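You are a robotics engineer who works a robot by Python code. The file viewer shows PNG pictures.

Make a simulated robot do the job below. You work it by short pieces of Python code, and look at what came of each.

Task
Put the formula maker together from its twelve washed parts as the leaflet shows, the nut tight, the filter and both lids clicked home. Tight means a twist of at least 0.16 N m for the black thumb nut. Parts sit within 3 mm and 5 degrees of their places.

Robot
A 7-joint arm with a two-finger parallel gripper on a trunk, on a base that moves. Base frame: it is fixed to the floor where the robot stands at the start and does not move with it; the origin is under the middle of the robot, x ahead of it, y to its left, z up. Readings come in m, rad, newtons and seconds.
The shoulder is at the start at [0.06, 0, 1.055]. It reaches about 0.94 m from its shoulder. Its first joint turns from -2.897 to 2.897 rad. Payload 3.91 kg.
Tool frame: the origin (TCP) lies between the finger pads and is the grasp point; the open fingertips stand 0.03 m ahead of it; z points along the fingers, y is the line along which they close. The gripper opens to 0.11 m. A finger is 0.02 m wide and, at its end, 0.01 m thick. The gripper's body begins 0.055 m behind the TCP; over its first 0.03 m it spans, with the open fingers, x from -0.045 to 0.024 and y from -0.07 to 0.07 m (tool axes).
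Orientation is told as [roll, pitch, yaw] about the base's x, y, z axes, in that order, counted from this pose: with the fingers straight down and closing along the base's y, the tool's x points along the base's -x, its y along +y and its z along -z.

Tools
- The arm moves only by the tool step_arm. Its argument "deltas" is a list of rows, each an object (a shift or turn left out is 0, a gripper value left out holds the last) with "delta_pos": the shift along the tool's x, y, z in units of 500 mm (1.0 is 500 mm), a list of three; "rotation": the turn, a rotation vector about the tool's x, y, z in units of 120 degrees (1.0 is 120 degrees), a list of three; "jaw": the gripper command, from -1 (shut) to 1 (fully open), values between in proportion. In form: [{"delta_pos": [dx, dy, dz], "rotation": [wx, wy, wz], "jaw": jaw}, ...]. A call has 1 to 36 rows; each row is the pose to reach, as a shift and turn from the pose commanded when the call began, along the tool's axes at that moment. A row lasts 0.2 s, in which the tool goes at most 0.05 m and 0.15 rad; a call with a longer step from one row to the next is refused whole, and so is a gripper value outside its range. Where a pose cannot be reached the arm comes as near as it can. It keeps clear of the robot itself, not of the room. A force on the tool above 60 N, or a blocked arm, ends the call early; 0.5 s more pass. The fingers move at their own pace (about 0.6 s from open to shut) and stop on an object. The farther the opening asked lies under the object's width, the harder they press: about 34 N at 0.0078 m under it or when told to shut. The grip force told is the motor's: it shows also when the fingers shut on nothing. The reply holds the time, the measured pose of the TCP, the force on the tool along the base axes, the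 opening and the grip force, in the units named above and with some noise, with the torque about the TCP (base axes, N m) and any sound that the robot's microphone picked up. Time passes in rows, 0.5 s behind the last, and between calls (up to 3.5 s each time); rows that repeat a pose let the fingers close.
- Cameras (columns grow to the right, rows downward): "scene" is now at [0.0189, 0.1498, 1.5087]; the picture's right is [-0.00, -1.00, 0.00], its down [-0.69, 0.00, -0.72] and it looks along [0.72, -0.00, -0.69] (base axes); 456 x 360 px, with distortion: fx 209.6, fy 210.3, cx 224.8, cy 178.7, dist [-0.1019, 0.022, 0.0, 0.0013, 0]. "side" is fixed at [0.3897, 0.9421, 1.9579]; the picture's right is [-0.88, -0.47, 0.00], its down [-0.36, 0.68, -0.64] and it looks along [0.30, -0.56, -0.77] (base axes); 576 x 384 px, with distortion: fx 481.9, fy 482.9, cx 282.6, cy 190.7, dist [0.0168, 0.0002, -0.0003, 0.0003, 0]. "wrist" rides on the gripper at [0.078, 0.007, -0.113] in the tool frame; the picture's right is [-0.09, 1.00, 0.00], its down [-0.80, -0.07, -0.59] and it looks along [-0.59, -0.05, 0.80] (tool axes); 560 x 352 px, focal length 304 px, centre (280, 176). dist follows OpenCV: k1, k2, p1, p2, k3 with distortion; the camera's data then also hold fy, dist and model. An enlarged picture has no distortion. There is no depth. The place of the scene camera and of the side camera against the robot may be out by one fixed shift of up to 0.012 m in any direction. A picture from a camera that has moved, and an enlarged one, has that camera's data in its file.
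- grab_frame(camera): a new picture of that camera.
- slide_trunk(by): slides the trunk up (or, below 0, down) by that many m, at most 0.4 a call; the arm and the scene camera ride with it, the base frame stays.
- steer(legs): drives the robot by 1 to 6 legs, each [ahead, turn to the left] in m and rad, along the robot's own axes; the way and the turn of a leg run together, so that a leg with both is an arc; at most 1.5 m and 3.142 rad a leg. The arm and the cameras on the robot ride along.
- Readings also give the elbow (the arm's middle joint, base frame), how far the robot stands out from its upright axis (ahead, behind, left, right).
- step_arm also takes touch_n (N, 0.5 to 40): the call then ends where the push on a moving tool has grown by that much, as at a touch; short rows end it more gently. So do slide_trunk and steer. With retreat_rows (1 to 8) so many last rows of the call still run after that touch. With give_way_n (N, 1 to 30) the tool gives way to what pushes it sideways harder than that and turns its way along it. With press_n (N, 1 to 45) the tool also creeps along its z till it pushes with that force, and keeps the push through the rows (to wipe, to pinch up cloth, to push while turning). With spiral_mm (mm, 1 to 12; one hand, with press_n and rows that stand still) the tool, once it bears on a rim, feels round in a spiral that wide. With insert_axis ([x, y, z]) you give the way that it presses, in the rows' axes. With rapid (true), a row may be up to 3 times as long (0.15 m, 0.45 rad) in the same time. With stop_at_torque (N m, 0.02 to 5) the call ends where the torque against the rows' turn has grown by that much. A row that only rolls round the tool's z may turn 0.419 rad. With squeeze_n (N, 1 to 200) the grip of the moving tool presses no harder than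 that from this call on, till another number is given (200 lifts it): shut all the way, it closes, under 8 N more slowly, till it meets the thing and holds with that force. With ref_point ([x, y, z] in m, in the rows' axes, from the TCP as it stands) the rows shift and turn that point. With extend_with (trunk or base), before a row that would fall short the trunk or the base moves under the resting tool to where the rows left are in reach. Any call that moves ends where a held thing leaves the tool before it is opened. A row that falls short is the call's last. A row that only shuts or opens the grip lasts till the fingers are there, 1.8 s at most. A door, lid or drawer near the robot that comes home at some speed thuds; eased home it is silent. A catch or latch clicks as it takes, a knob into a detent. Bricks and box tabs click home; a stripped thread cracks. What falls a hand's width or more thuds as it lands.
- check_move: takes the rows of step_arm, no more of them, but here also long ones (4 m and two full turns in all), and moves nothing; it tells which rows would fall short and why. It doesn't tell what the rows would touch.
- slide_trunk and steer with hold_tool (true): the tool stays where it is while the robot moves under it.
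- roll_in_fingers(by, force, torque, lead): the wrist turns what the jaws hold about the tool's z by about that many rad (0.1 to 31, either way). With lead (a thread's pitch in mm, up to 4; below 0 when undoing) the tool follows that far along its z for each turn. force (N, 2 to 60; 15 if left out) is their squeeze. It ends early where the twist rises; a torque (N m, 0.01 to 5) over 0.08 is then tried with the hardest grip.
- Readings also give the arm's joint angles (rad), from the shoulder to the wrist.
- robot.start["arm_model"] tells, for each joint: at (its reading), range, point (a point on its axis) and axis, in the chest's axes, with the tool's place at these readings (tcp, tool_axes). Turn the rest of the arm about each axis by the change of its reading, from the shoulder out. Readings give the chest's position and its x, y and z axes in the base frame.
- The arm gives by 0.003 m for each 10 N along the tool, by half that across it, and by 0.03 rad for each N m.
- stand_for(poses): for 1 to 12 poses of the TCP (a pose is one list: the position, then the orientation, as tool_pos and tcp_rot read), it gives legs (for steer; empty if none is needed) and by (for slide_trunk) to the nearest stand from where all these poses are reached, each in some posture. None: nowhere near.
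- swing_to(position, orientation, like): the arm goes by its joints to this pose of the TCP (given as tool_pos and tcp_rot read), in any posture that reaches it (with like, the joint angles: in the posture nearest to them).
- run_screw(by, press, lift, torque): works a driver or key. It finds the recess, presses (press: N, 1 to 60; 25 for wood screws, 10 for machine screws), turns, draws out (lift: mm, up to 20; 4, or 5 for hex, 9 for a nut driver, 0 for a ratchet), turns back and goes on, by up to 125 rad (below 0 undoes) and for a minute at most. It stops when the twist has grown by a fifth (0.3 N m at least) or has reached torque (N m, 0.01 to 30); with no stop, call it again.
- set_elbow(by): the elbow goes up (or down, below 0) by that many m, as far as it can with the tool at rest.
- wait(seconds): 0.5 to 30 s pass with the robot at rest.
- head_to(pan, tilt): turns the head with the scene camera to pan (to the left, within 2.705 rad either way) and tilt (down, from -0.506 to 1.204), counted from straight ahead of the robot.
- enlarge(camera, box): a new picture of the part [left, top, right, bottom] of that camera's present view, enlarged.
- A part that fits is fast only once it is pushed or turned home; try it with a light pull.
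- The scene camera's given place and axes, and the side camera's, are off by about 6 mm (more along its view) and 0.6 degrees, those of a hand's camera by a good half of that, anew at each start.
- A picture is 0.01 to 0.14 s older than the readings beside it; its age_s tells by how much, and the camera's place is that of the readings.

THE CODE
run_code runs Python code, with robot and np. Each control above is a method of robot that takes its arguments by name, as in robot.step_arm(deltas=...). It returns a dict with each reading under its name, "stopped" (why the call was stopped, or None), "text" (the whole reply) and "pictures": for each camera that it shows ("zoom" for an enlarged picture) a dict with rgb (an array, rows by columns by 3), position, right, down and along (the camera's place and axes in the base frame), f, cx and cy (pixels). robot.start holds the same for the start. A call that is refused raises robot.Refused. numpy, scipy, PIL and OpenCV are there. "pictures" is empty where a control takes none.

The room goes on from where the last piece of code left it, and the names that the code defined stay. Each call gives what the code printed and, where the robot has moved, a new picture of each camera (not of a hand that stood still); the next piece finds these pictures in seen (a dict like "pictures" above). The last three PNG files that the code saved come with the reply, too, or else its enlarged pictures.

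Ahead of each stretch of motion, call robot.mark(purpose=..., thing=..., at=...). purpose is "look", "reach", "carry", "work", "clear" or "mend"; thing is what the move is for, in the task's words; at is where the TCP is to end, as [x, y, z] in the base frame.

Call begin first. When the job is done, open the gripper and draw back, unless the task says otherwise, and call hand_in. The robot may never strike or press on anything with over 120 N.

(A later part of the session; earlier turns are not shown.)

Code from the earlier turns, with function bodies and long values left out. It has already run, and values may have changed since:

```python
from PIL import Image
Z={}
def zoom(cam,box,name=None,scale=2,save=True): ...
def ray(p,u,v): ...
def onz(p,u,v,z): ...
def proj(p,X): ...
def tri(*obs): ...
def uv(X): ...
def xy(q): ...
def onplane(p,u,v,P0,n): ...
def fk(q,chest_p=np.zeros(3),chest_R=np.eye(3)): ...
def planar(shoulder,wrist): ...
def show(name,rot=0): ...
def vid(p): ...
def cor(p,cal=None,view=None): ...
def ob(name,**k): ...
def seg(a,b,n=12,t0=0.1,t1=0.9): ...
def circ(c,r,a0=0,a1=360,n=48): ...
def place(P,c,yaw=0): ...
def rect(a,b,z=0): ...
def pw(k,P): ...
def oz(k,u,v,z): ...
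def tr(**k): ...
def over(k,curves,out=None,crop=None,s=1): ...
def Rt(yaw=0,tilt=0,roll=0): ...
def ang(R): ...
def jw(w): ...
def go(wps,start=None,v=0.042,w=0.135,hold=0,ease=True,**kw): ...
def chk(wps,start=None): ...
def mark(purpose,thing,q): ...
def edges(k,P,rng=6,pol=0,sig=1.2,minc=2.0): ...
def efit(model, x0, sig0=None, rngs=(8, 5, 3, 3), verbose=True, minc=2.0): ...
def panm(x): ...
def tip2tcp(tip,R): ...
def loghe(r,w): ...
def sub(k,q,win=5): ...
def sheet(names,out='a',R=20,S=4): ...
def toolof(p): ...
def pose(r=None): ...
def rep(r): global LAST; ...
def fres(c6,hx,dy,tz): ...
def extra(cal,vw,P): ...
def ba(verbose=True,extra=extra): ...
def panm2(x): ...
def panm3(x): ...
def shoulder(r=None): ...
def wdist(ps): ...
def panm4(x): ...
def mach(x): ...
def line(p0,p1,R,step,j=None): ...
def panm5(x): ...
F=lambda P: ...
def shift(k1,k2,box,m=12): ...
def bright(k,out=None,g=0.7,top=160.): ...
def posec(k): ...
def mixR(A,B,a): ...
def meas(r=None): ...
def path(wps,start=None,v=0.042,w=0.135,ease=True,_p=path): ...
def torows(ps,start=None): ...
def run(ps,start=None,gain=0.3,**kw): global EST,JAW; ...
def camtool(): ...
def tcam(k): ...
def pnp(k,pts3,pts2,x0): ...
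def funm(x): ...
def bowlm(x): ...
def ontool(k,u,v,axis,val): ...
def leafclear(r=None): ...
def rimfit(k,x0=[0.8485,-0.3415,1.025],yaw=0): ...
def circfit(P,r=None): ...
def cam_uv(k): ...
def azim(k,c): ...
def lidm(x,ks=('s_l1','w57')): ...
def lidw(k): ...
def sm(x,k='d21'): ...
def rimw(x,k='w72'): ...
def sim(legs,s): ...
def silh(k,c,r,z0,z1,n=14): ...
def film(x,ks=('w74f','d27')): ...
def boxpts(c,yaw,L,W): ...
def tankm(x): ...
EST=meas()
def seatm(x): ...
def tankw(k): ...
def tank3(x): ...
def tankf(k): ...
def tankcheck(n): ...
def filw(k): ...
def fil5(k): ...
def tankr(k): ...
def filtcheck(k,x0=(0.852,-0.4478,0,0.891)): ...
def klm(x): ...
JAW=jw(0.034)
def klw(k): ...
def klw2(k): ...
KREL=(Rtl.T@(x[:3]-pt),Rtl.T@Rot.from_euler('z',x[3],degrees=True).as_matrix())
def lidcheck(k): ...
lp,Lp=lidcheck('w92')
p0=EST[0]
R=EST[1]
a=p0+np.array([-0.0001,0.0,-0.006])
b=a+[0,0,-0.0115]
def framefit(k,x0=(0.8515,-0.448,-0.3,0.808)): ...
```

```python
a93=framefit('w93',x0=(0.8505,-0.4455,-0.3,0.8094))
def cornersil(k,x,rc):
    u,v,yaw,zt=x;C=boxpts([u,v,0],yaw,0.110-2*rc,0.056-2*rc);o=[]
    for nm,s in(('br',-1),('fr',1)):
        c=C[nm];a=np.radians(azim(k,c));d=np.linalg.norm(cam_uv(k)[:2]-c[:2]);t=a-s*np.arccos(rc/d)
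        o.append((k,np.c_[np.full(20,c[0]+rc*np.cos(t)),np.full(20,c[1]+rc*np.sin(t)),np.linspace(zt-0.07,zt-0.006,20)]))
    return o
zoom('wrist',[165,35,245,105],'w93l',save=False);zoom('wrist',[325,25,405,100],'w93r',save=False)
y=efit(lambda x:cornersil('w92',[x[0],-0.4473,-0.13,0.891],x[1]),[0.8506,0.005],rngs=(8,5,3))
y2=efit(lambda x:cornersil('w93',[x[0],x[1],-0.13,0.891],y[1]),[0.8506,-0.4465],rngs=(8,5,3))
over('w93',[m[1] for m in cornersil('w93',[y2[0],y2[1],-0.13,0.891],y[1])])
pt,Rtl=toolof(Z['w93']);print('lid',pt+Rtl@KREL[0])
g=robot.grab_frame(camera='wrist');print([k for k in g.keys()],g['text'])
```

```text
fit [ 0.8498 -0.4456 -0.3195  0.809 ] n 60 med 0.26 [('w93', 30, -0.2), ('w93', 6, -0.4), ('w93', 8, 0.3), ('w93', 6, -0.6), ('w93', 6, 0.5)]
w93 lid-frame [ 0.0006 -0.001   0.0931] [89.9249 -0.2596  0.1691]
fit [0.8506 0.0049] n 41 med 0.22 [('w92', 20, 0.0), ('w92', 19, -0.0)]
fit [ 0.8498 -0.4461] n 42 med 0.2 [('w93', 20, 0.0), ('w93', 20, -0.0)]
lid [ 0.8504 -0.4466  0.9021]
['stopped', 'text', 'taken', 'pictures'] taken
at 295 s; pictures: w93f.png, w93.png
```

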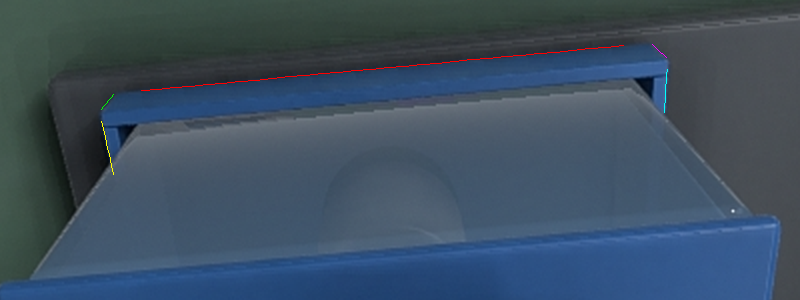

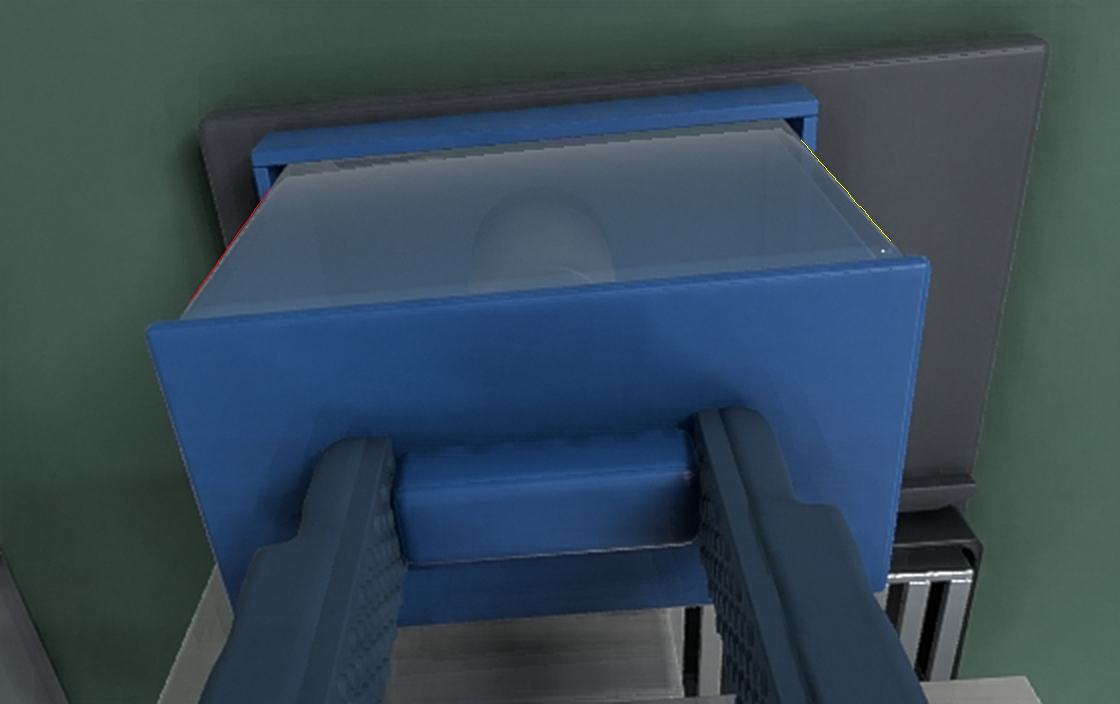

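```python
def fixpose(k,ref='c_m18'):
    n=k+'_x';Z[n]=dict(Z[k])
    for q in('position','right','down','along'): pass
    return n
for k in('c_m14','c_m16','c_m17','c_m18'): print(k,Z[k]['position'],np.round(Z[k]['along'],5),Z[k]['f'],Z[k]['cx'],Z[k]['cy'])
def tsc(x,k='c_m14'):
    u,v,yaw=x;T=boxpts([u,v,0.8905],yaw,0.110,0.056);I=boxpts([u,v,0.891],yaw,0.104,0.050)
    return [(k,seg(T['fr'],T['br'],24,0.08,0.92)),(k,seg(I['fr'],I['fl'],12,0.1,0.6)),(k,seg(T['br'],T['bl'],8,0.12,0.5))]
ts=efit(tsc,[0.8515,-0.447,0],rngs=(8,5,3))
over('c_m14',[m[1] for m in tsc(ts)])
print('tab',oz('c_m18',348,406,0.891),oz('c_m18',578,406,0.891))
im=Image.fromarray(Z['c_m18']['rgb']).crop((300,340,700,470)).resize((1200,390),Image.BICUBIC);Image.fromarray(np.clip(np.array(im)*1.6,0,255).astype(np.uint8)).save('t18.png')
def lsc(x,k='c_m18'):
    u,v,yaw=x;T=boxpts([u,v,0.9016],yaw,0.110,0.056);B=boxpts([u,v,0.8986],yaw,0.110,0.056)
    return [(k,seg(B['fr'],B['fl'],12,0.02,0.08)),(k,seg(T['fr']-[0,0,0.0005],T['br']-[0,0,0.0005],16,0.03,0.38))]
ls=efit(lsc,[0.852,-0.447,0],sig0=[1,1,0.1],rngs=(8,5,3));over('c_m18',[m[1] for m in lsc(ls)])
```

```text
c_m14 [0.2597 0.0588 1.6182] [ 0.6708  0.2725 -0.6898] 4270.6 -1360.7 -355.7
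c_m16 [0.2598 0.0584 1.6182] [ 0.6707  0.2727 -0.6898] 5826.4 -2072.9 -469.9
c_m17 [0.2597 0.0585 1.6181] [ 0.6708  0.2727 -0.6897] 5826.4 -2072.9 -469.9
c_m18 [0.2597 0.0585 1.6181] [ 0.6708  0.2727 -0.6897] 5826.4 -2130.7 -611.1
fit [ 0.8516 -0.4476  0.043 ] n 44 med 0.24 [('c_m14', 24, 0.0), ('c_m14', 9, 0.3), ('c_m14', 8, -1.8)]
tab [ 0.8026 -0.4318  0.891 ] [ 0.8027 -0.4674  0.891 ]
fit [ 0.8518 -0.447  -0.    ] n 7 med 0.26 [('c_m18', 4, -0.1), ('c_m18', 0, None)]
at 295 s; pictures: c_m14.png, t18.png, c_m18.png
```

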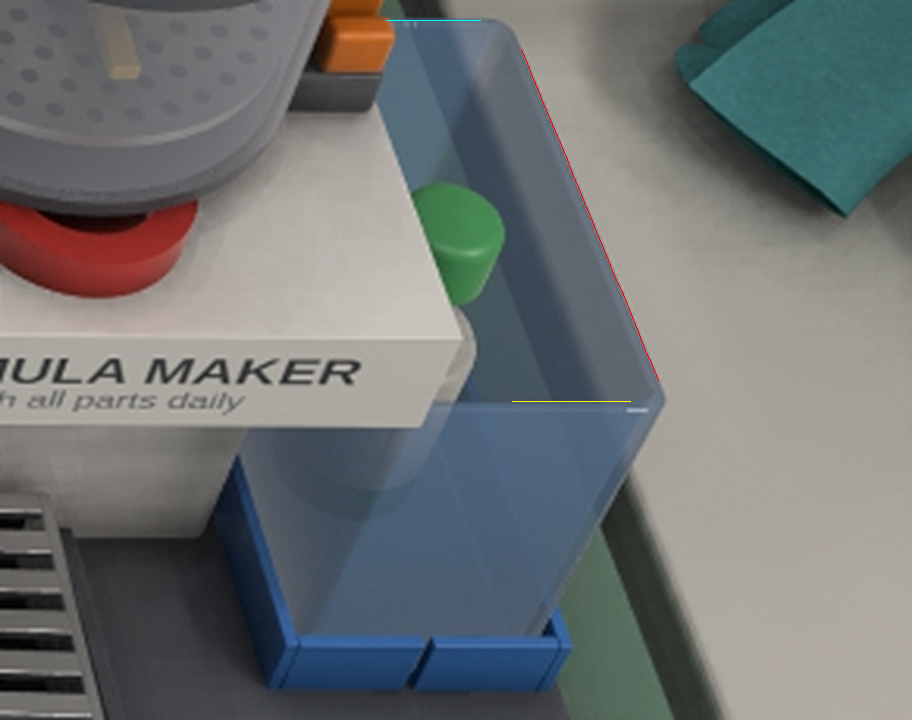

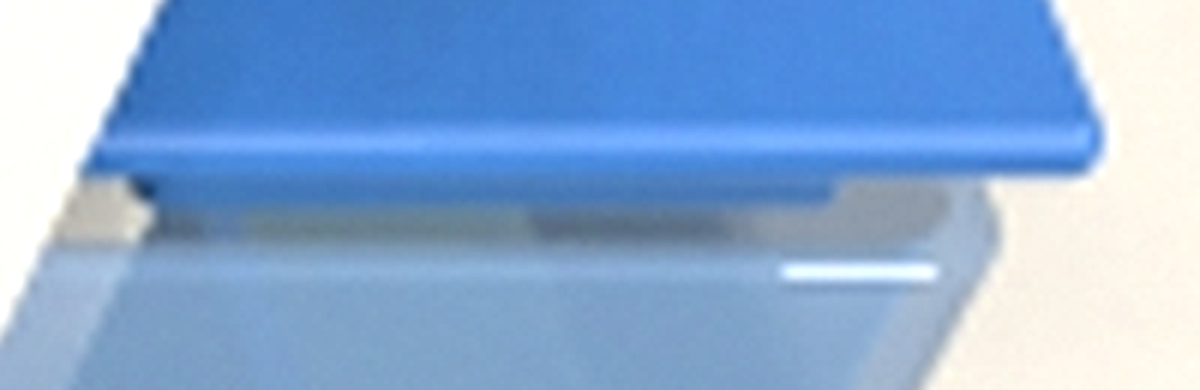

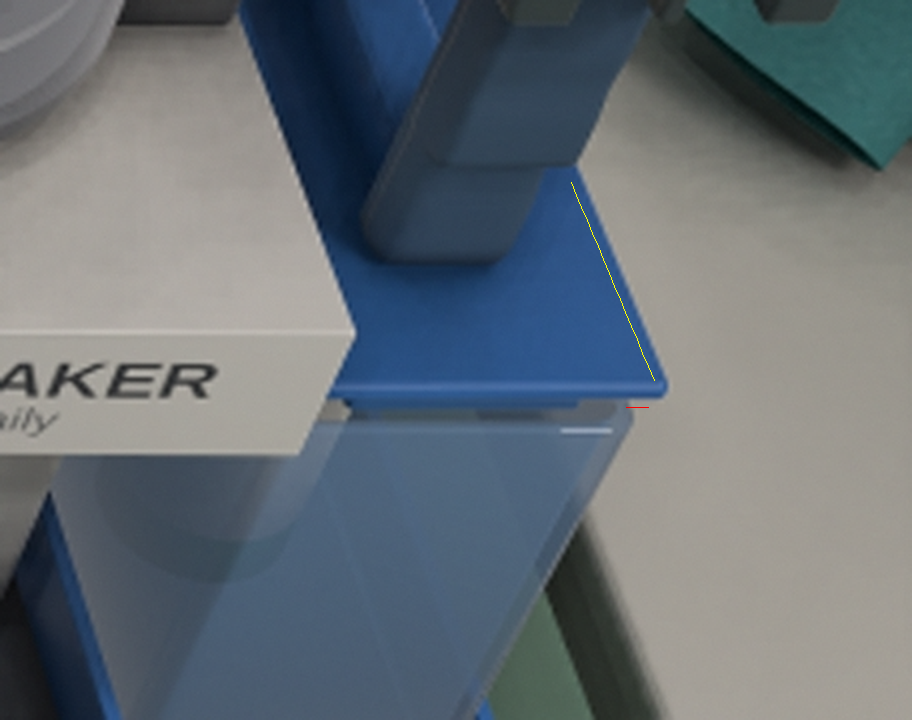

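```python
p0=EST[0];R=EST[1];a=p0+np.array([-0.0006,0.0007,0.0002]);b=a+[0,0,-0.0085]
mark('carry','tank lid',b+[0,0,0.001])
ps=[(a,R,JAW)]+line(a,b,R,0.001)
r=run(ps,touch_n=6);print(p0-EST[0])
zoom('wrist',[140,0,440,200],'w94');bright('w94',top=150.)
zoom('scene',[311,209,321,217],'c_m19');bright('c_m19',top=150.)
def lidrel(k,v0=-0.4465):
    y2=efit(lambda x:cornersil(k,[x[0],x[1],-0.13,0.891],0.0049),[0.8502,v0],rngs=(10,6,4,3))
    pt,Rtl=toolof(Z[k]);c=pt+Rtl@KREL[0];print('lid',c,'lid-tank',c[:2]-y2)
lidrel('w94')
```

```text
t 298.0 uv [ 0.8499 -0.4478  0.9301] (read [ 0.8485 -0.4465  0.9295] ) yaw/tilt/roll [89.87 -0.12  0.19] F [-0.4 -0.1  1.2] T [0.04 0.02 0.04] open 0.0438 30.1
  q [0.635, 0.969, 0.323, 1.421, -0.374, 0.813, -1.752] elb [ 0.5797 -0.3812  1.3518] trunk [-0.61, 0.0] STOP: stopped in row 10: the force on the tool changed by as much as was asked; the commanded pose now lies on the row's line, as far along as the tool got
  > joints allow a turn about the tool's z of: [5.585, -1.571]
  > stopped in row 10: the force on the tool changed by as much as was asked; the commanded pose now lies on the row's line, as far along as the tool got
[ 0.0015 -0.0008  0.0056]
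fit [ 0.8501 -0.4472] n 42 med 0.13 [('w94', 20, -0.0), ('w94', 20, 0.0)]
lid [ 0.8502 -0.4469  0.8971] lid-tank [0.0001 0.0003]
at 298 s; pictures: scene, wrist, side, w94.png, c_m19.png
```

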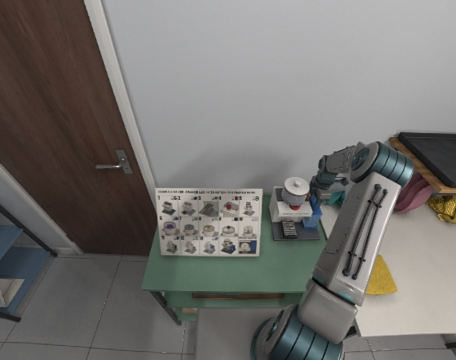

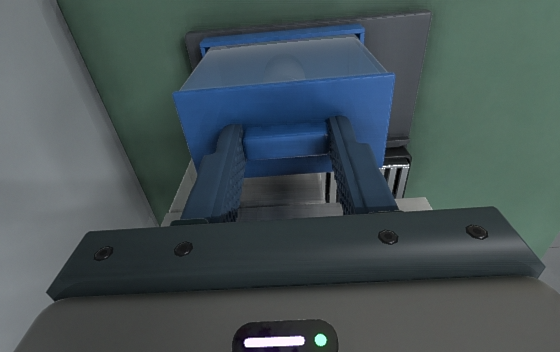

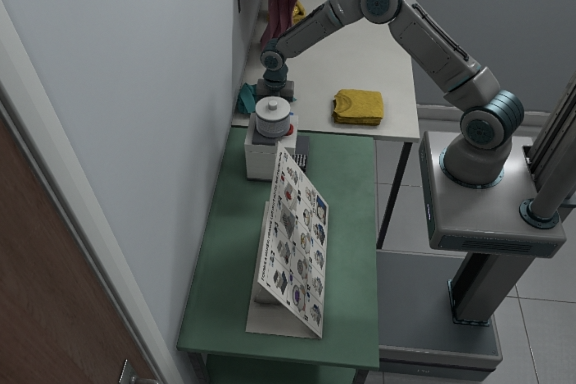

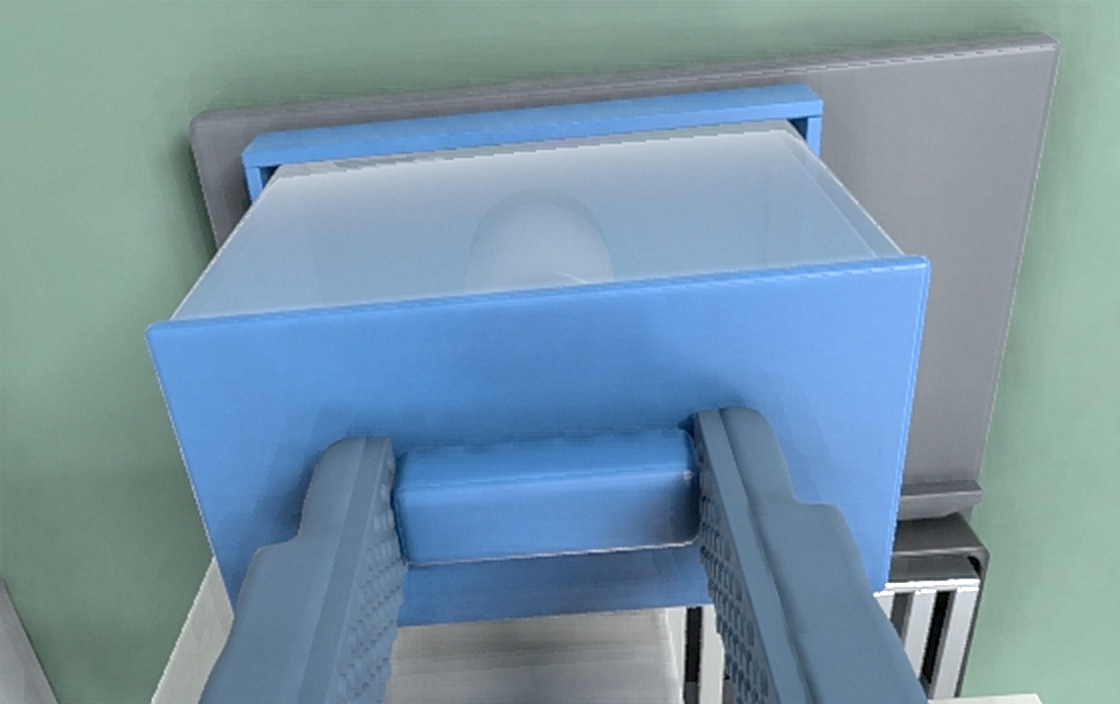

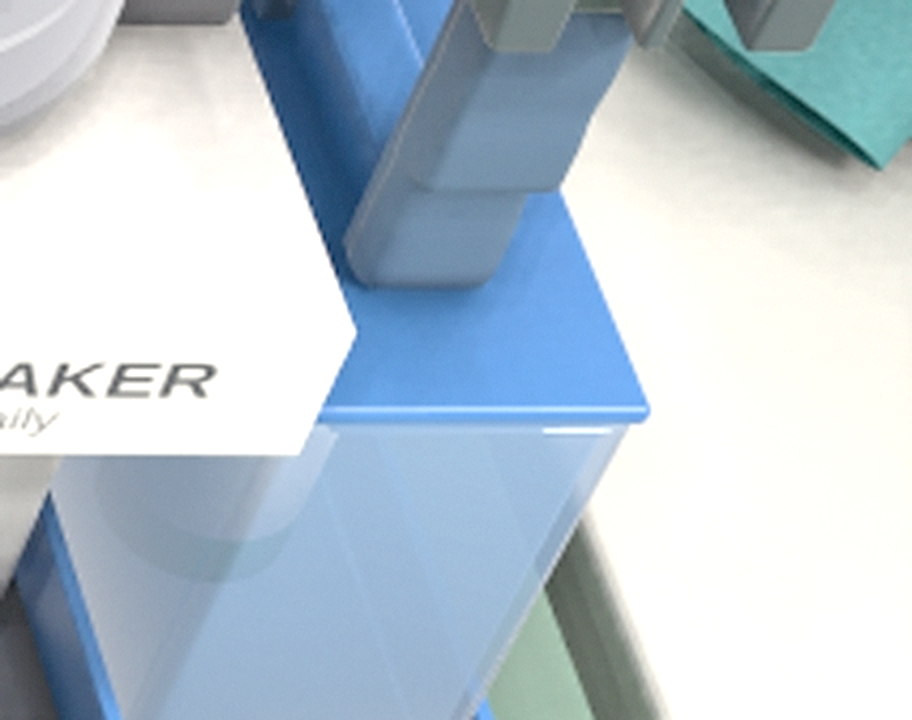

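```python
p0=EST[0];R=EST[1];b=p0+[0,0,-0.009]
mark('work','tank lid',p0+[0,0,-0.0025])
r=run(line(p0,b,R,0.001),touch_n=18);print(p0-EST[0])
zoom('wrist',[140,0,440,200],'w95');bright('w95',top=150.)
zoom('scene',[311,209,321,217],'c_m20');bright('c_m20',top=150.)
lidrel('w95')
```

```text
t 299.9 uv [ 0.8499 -0.4471  0.9279] (read [ 0.8511 -0.4459  0.9282] ) yaw/tilt/roll [89.9   0.06  0.08] F [-0.1  0.5 17.6] T [0.14 0.17 0.  ] open 0.0438 30.0
  q [0.635, 0.977, 0.325, 1.412, -0.372, 0.815, -1.754] elb [ 0.5796 -0.3814  1.3484] trunk [-0.61, 0.0]  
  > joints allow a turn about the tool's z of: [5.585, -1.571]
  > heard: snap
[-0.0013 -0.0006  0.0018]
fit [ 0.8502 -0.4468] n 42 med 0.25 [('w95', 20, 0.0), ('w95', 20, -0.0)]
lid [ 0.8502 -0.4461  0.8949] lid-tank [-0.      0.0007]
at 300 s; pictures: scene, wrist, side, w95.png, c_m20.png
```

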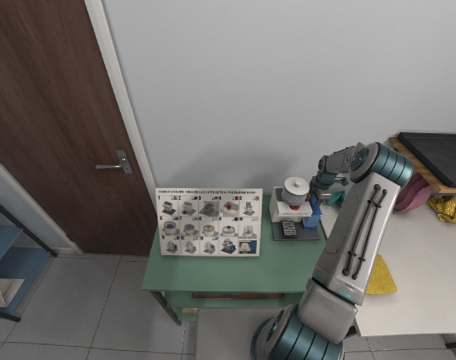

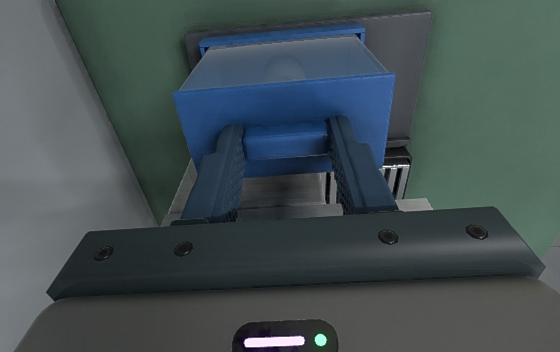

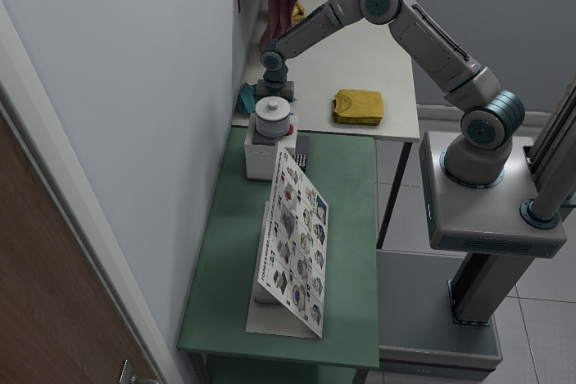

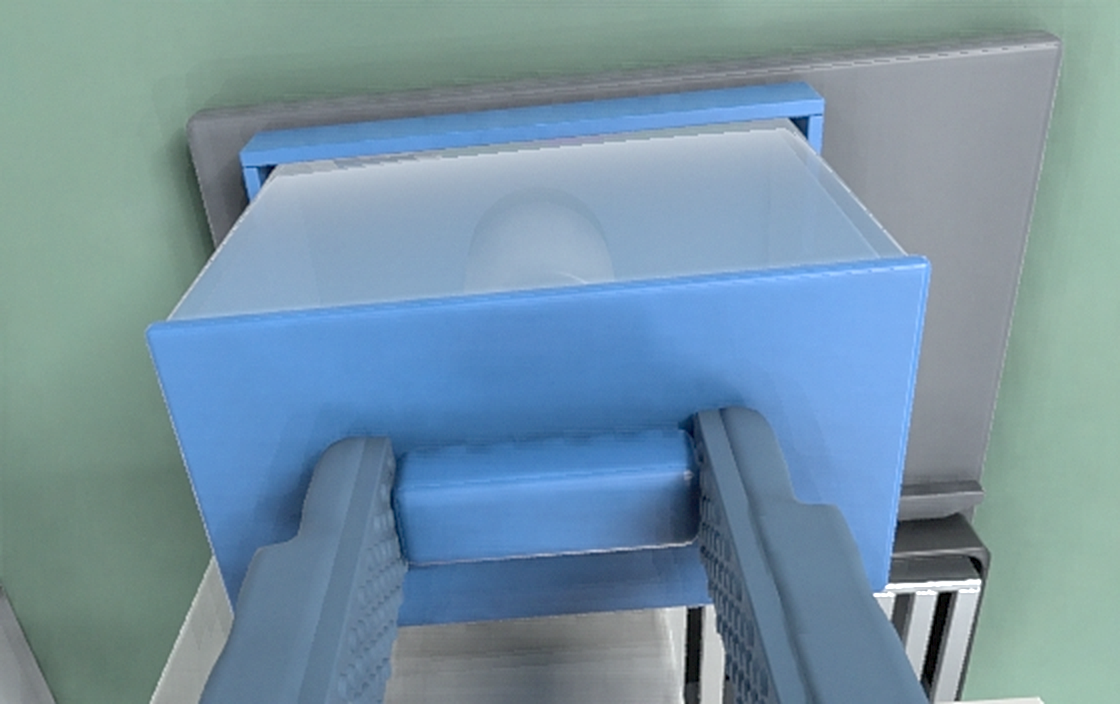

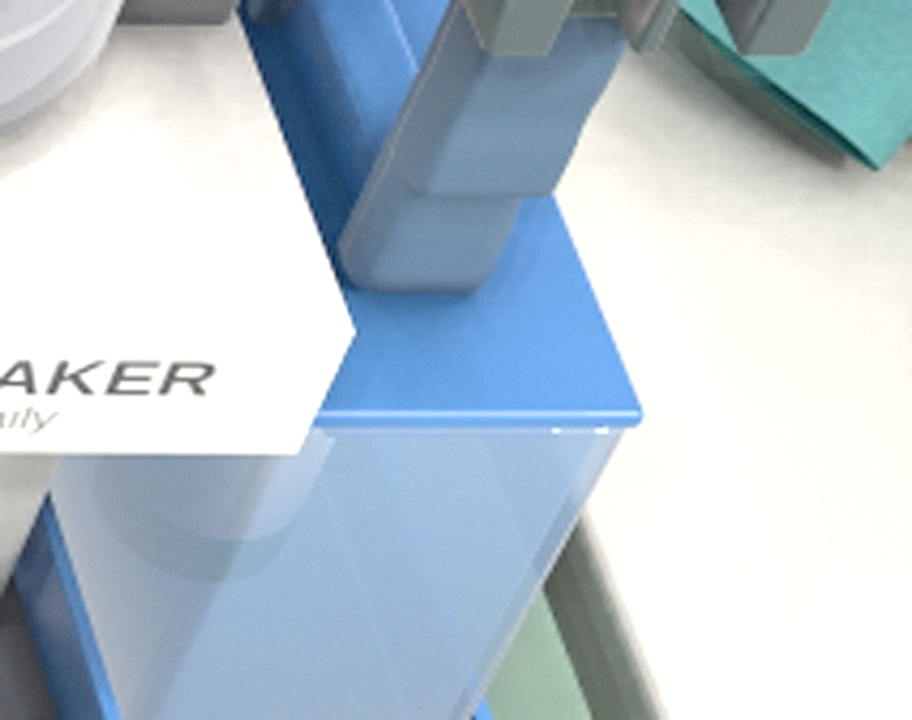

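```python
p0=EST[0];R=EST[1];b=p0+[0,0,0.0102]
mark('work','tank lid',p0+[0,0,0.002])
ps=line(p0,p0+[0,0,0.007],R,0.0035)+line(p0+[0,0,0.007],b,R,0.0016);ps+=[ps[-1]]
r=run(ps);print(p0-EST[0])
zoom('wrist',[140,0,440,200],'w96');bright('w96',top=150.)
zoom('scene',[311,209,321,217],'c_m21');bright('c_m21',top=150.)
print('lid px',shift('c_m20','c_m21',(480,350,680,428)),'filter px',shift('c_m20','c_m21',(130,480,320,620)),'tank edge px',shift('c_m20','c_m21',(500,432,660,520)))
print('wrist: tank',shift('w95','w96',(160,215,260,315)),shift('w95','w96',(835,170,930,255)),'frame',shift('w95','w96',(180,100,300,160)))
```

```text
t 301.2 uv [ 0.85   -0.448   0.9301] (read [ 0.8508 -0.4459  0.9291] ) yaw/tilt/roll [89.91  0.04  0.05] F [-0.3 -0.2 -2.3] T [ 0.05 -0.04 -0.03] open 0.0438 29.7
  q [0.637, 0.969, 0.325, 1.421, -0.372, 0.813, -1.752] elb [ 0.5807 -0.3794  1.3511] trunk [-0.61, 0.0]  
  > joints allow a turn about the tool's z of: [5.585, -1.571]
[ 0.0002  0.0004 -0.0015]
lid px [ 6.2401 -4.4537  0.9945] filter px [ 5.9858 -6.2427  0.9853] tank edge px [ 5.1934 -2.9485  0.996 ]
wrist: tank [ 1.0865 -2.0344  0.9856] [-1.0217 -0.9851  0.968 ] frame [ 1.698  -0.4922  0.9731]
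at 301 s; pictures: scene, wrist, side, w96.png, c_m21.png
```

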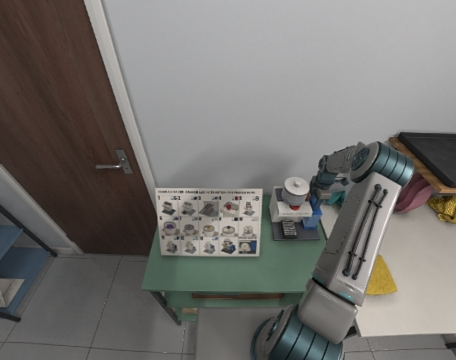

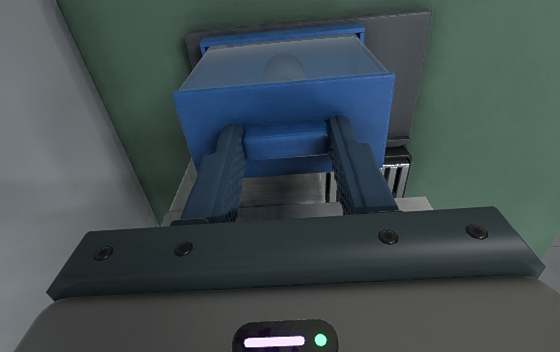

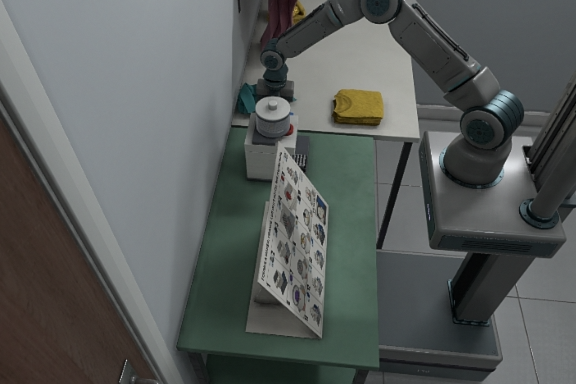

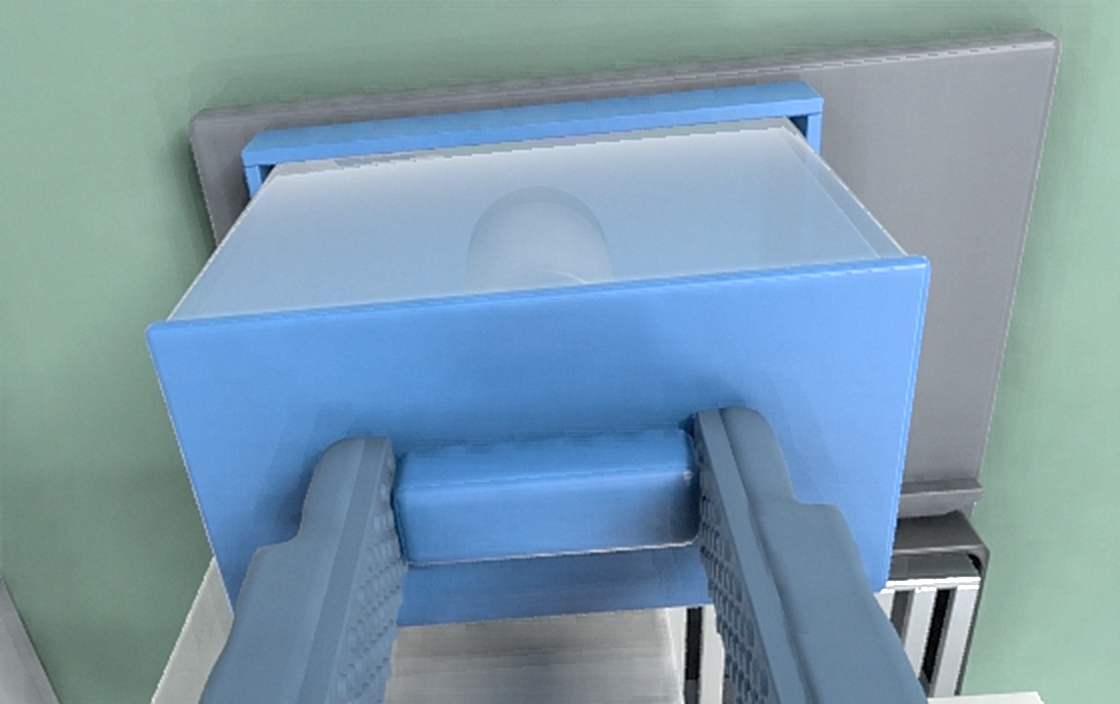

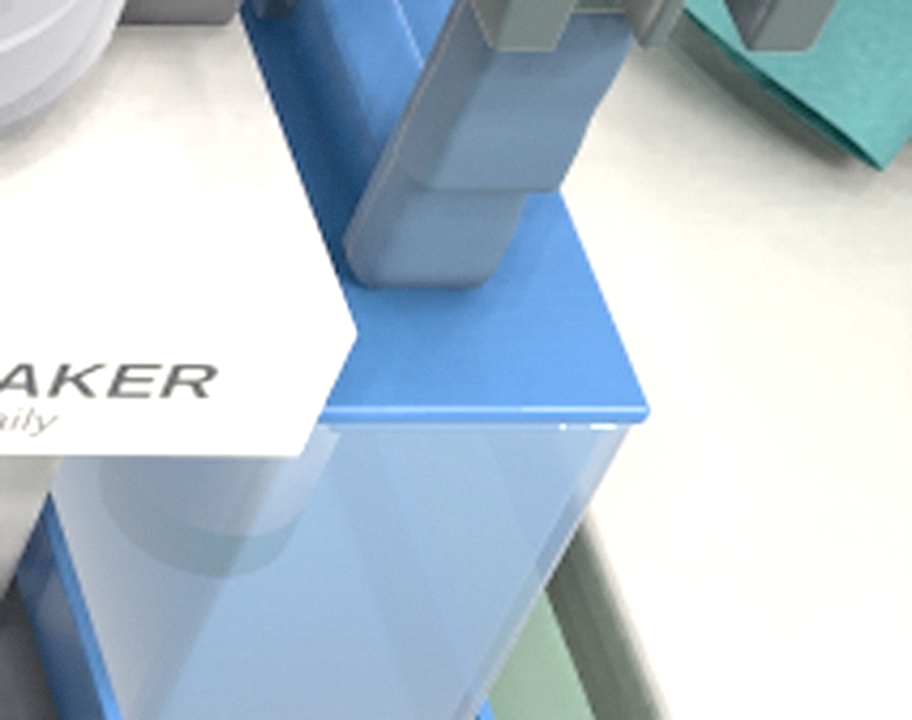

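```python
p0=EST[0];R=EST[1];a=p0+np.array([0,0,-0.0022]);e=np.array([0.735,-0.535,1.09])
mark('clear','tank lid',e)
ps=[(p0+[0,0,-0.0013],R,JAW),(a,R,JAW),(a,R,jw(0.056)),(a,R,jw(0.056)),(a+np.array([0,-0.001,0.012]),R,jw(0.056)),(a+np.array([0,-0.005,0.036]),R,jw(0.058))]
JAW=jw(0.058)
ps2=path([((0.835,-0.475,1.01),Rt(88),0.07),((0.78,-0.515,1.065),Rt(78),0.10),(e,Rt(68),0.11)],start=ps[-1][:2])
r=run(ps+ps2+[ps2[-1]])
zoom('scene',[262,172,338,248],'c_f1');bright('c_f1',top=170.)
zoom('wrist',[60,0,400,215],'w_f1');bright('w_f1',top=170.)
zoom('side',[228,85,322,185],'s_f1');bright('s_f1',top=150.)
```

```text
t 304.6 uv [ 0.734  -0.5351  1.0922] (read [ 0.7342 -0.5342  1.0918] ) yaw/tilt/roll [68.34 -0.53  0.14] F [-0.4 -0.6 -0.3] T [-0.   -0.01  0.01] open 0.1089 0.0
  q [0.883, 0.592, 0.305, 1.595, -0.213, 0.988, -1.698] elb [ 0.4679 -0.3727  1.4595] trunk [-0.61, 0.0]  
  > joints allow a turn about the tool's z of: [5.585, -1.92]
  meas-cmd [-0.9  0.3  2. ] [ 0.34 -0.51  0.15]
at 305 s; pictures: scene, wrist, side, c_f1.png, w_f1.png, s_f1.png
```

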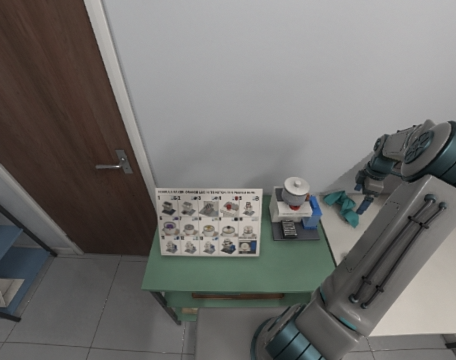

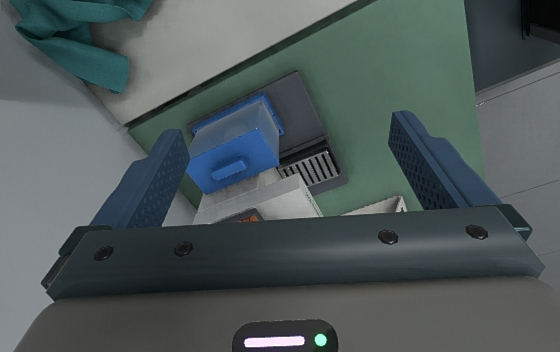

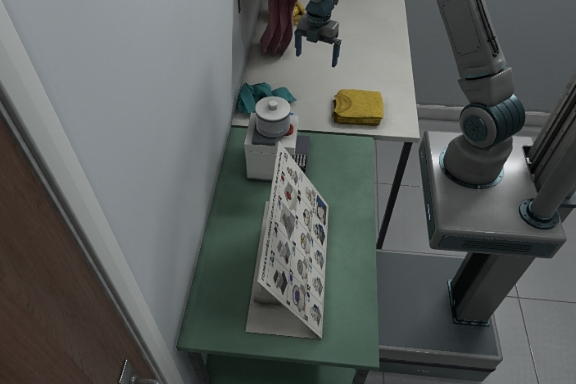

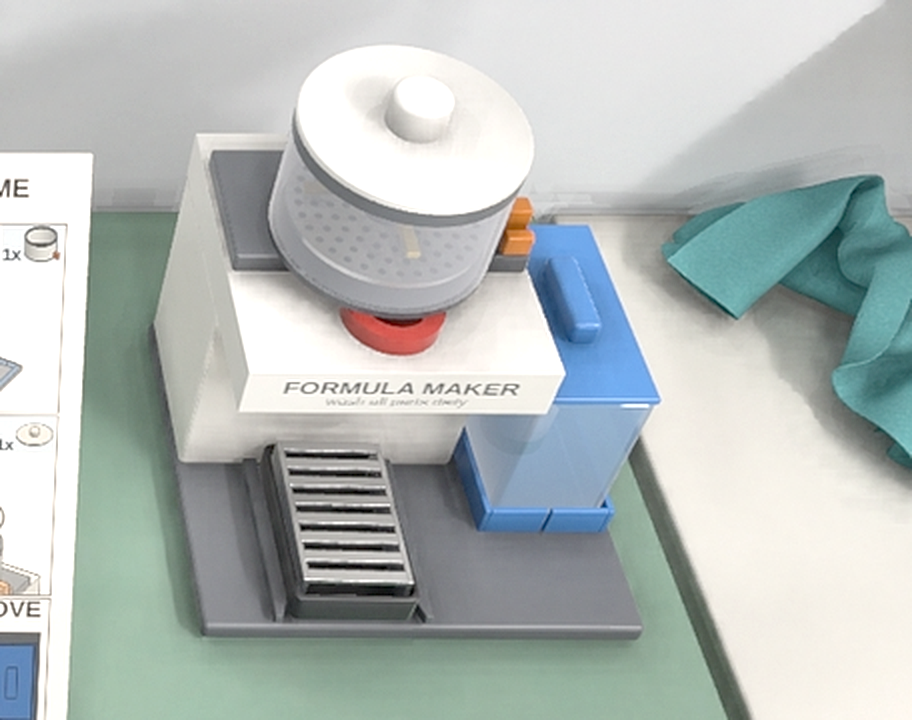

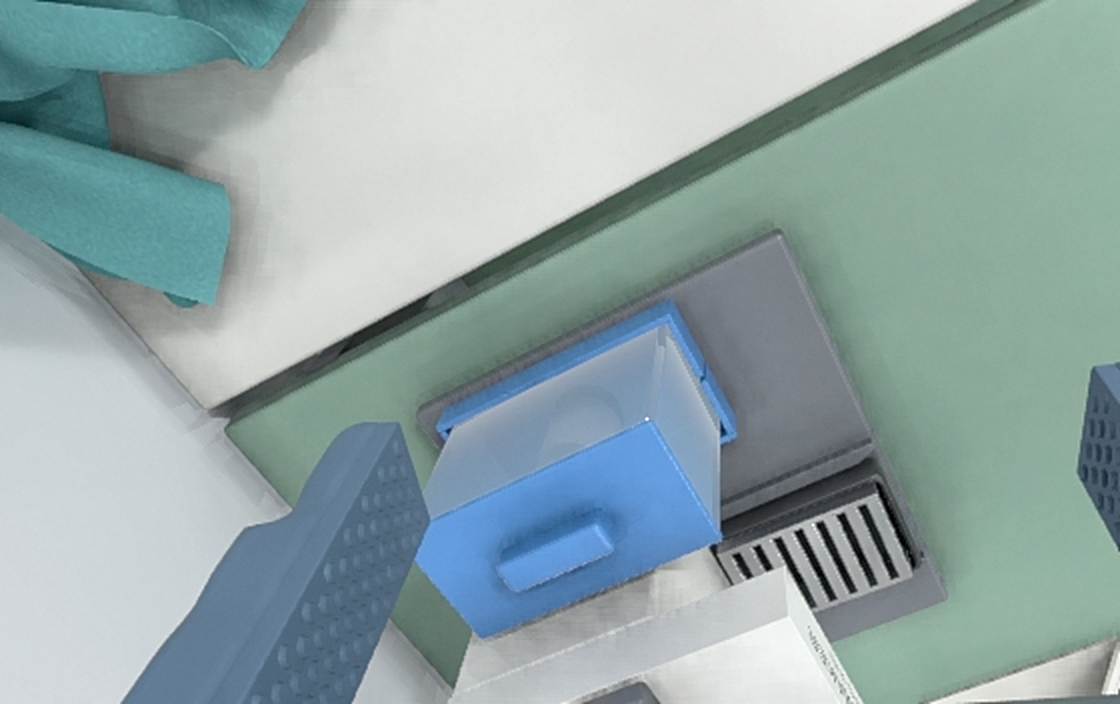

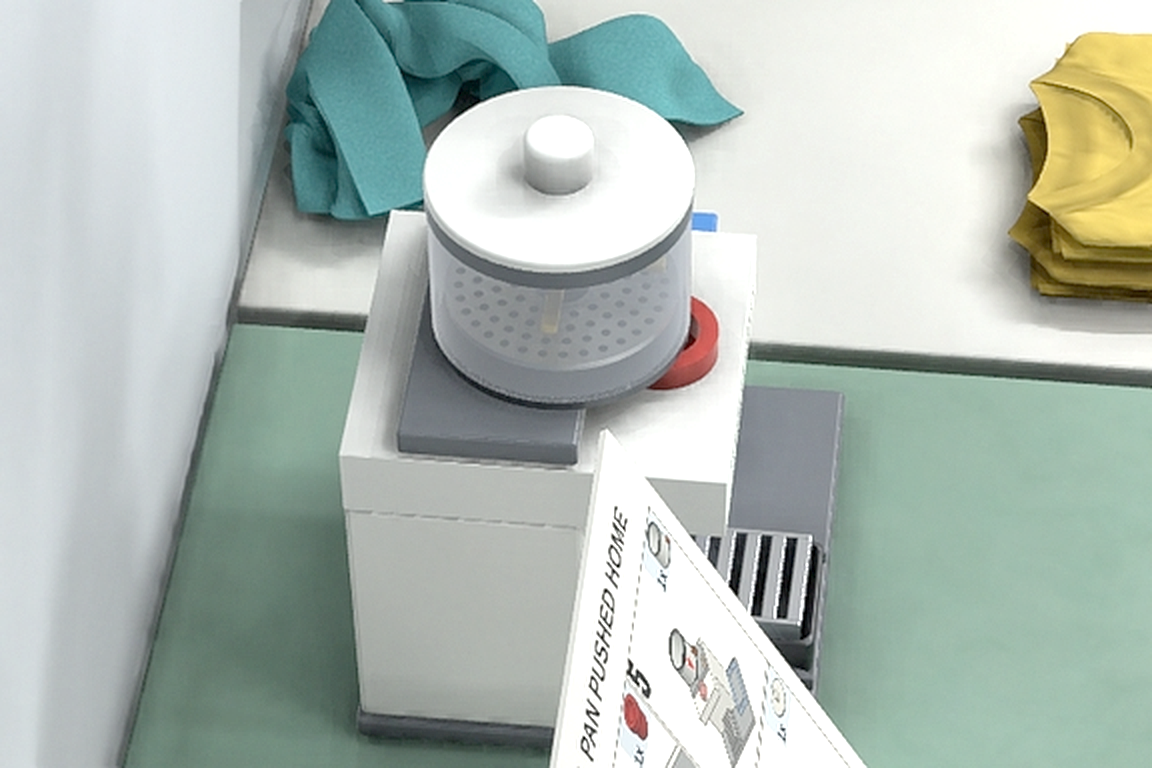

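```python
zoom('scene',[311,209,321,217],'c_m22',save=False)
print('lid vs pressed',shift('c_m20','c_m22',(560,380,680,428)),'filter',shift('c_m20','c_m22',(130,480,320,620)),'background',shift('c_m20','c_m22',(20,330,340,450)))
zoom('scene',[216,234,262,260],'c_f2');bright('c_f2',top=170.)
zoom('wrist',[260,120,370,205],'w_f2');bright('w_f2',top=170.)
zoom('scene',[274,212,308,242],'c_f3');bright('c_f3',top=150.)
```

```text
lid vs pressed [ 2.7377 -0.2263  0.9923] filter [ 1.3655 -0.0569  0.9933] background [0.514  1.7715 0.9786]
at 305 s; pictures: c_f2.png, w_f2.png, c_f3.png
```

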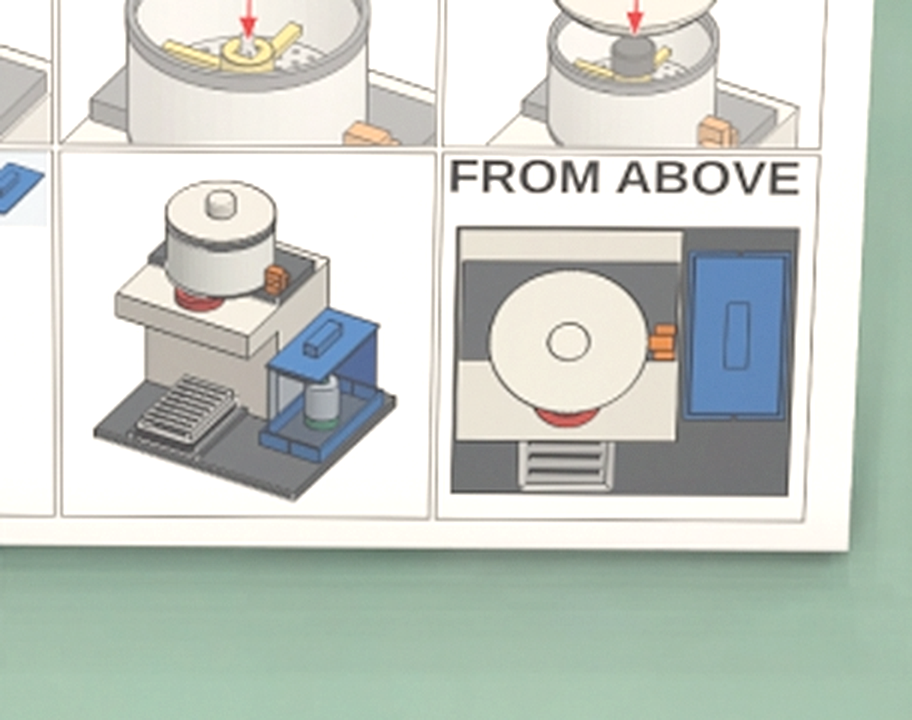

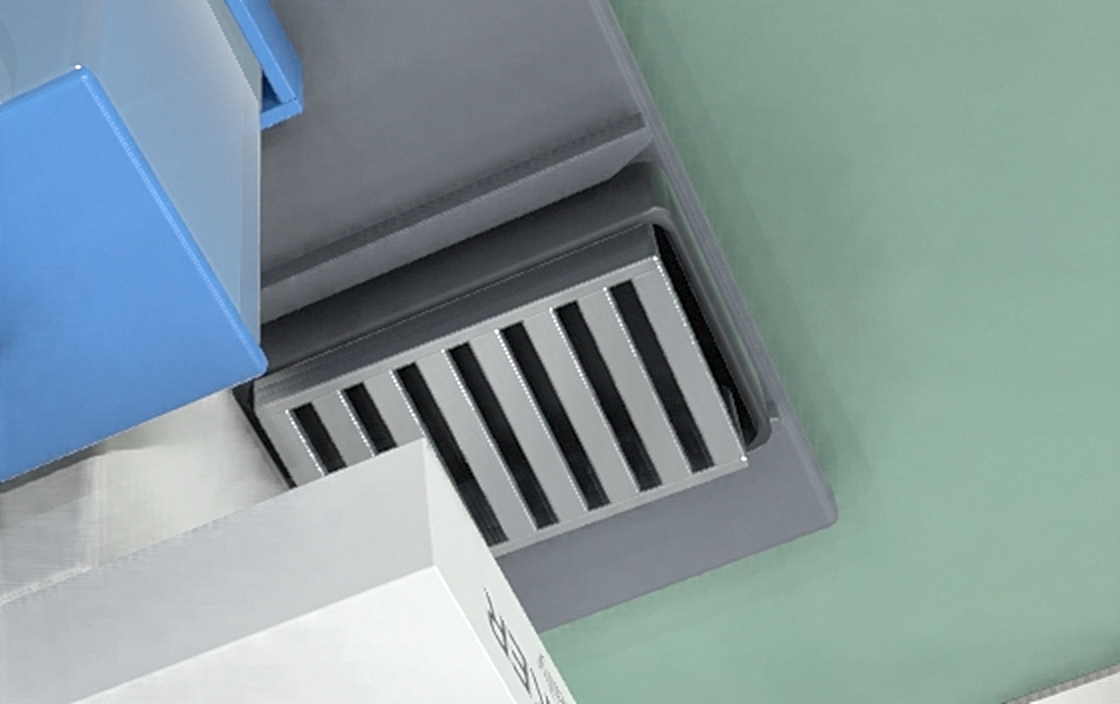

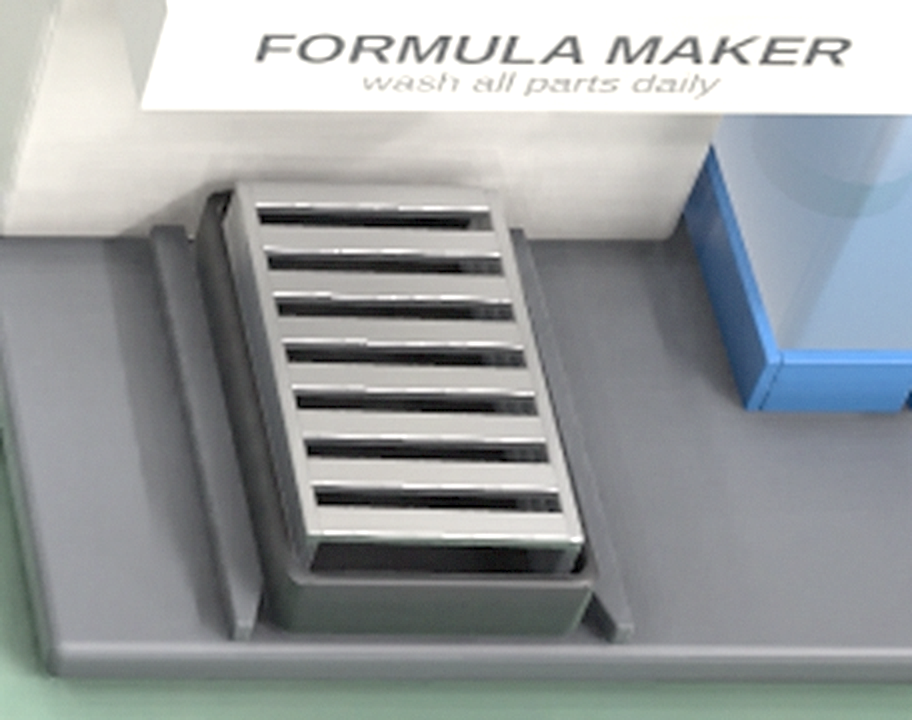

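Request:
hand_in()

```text
Handed in.
```

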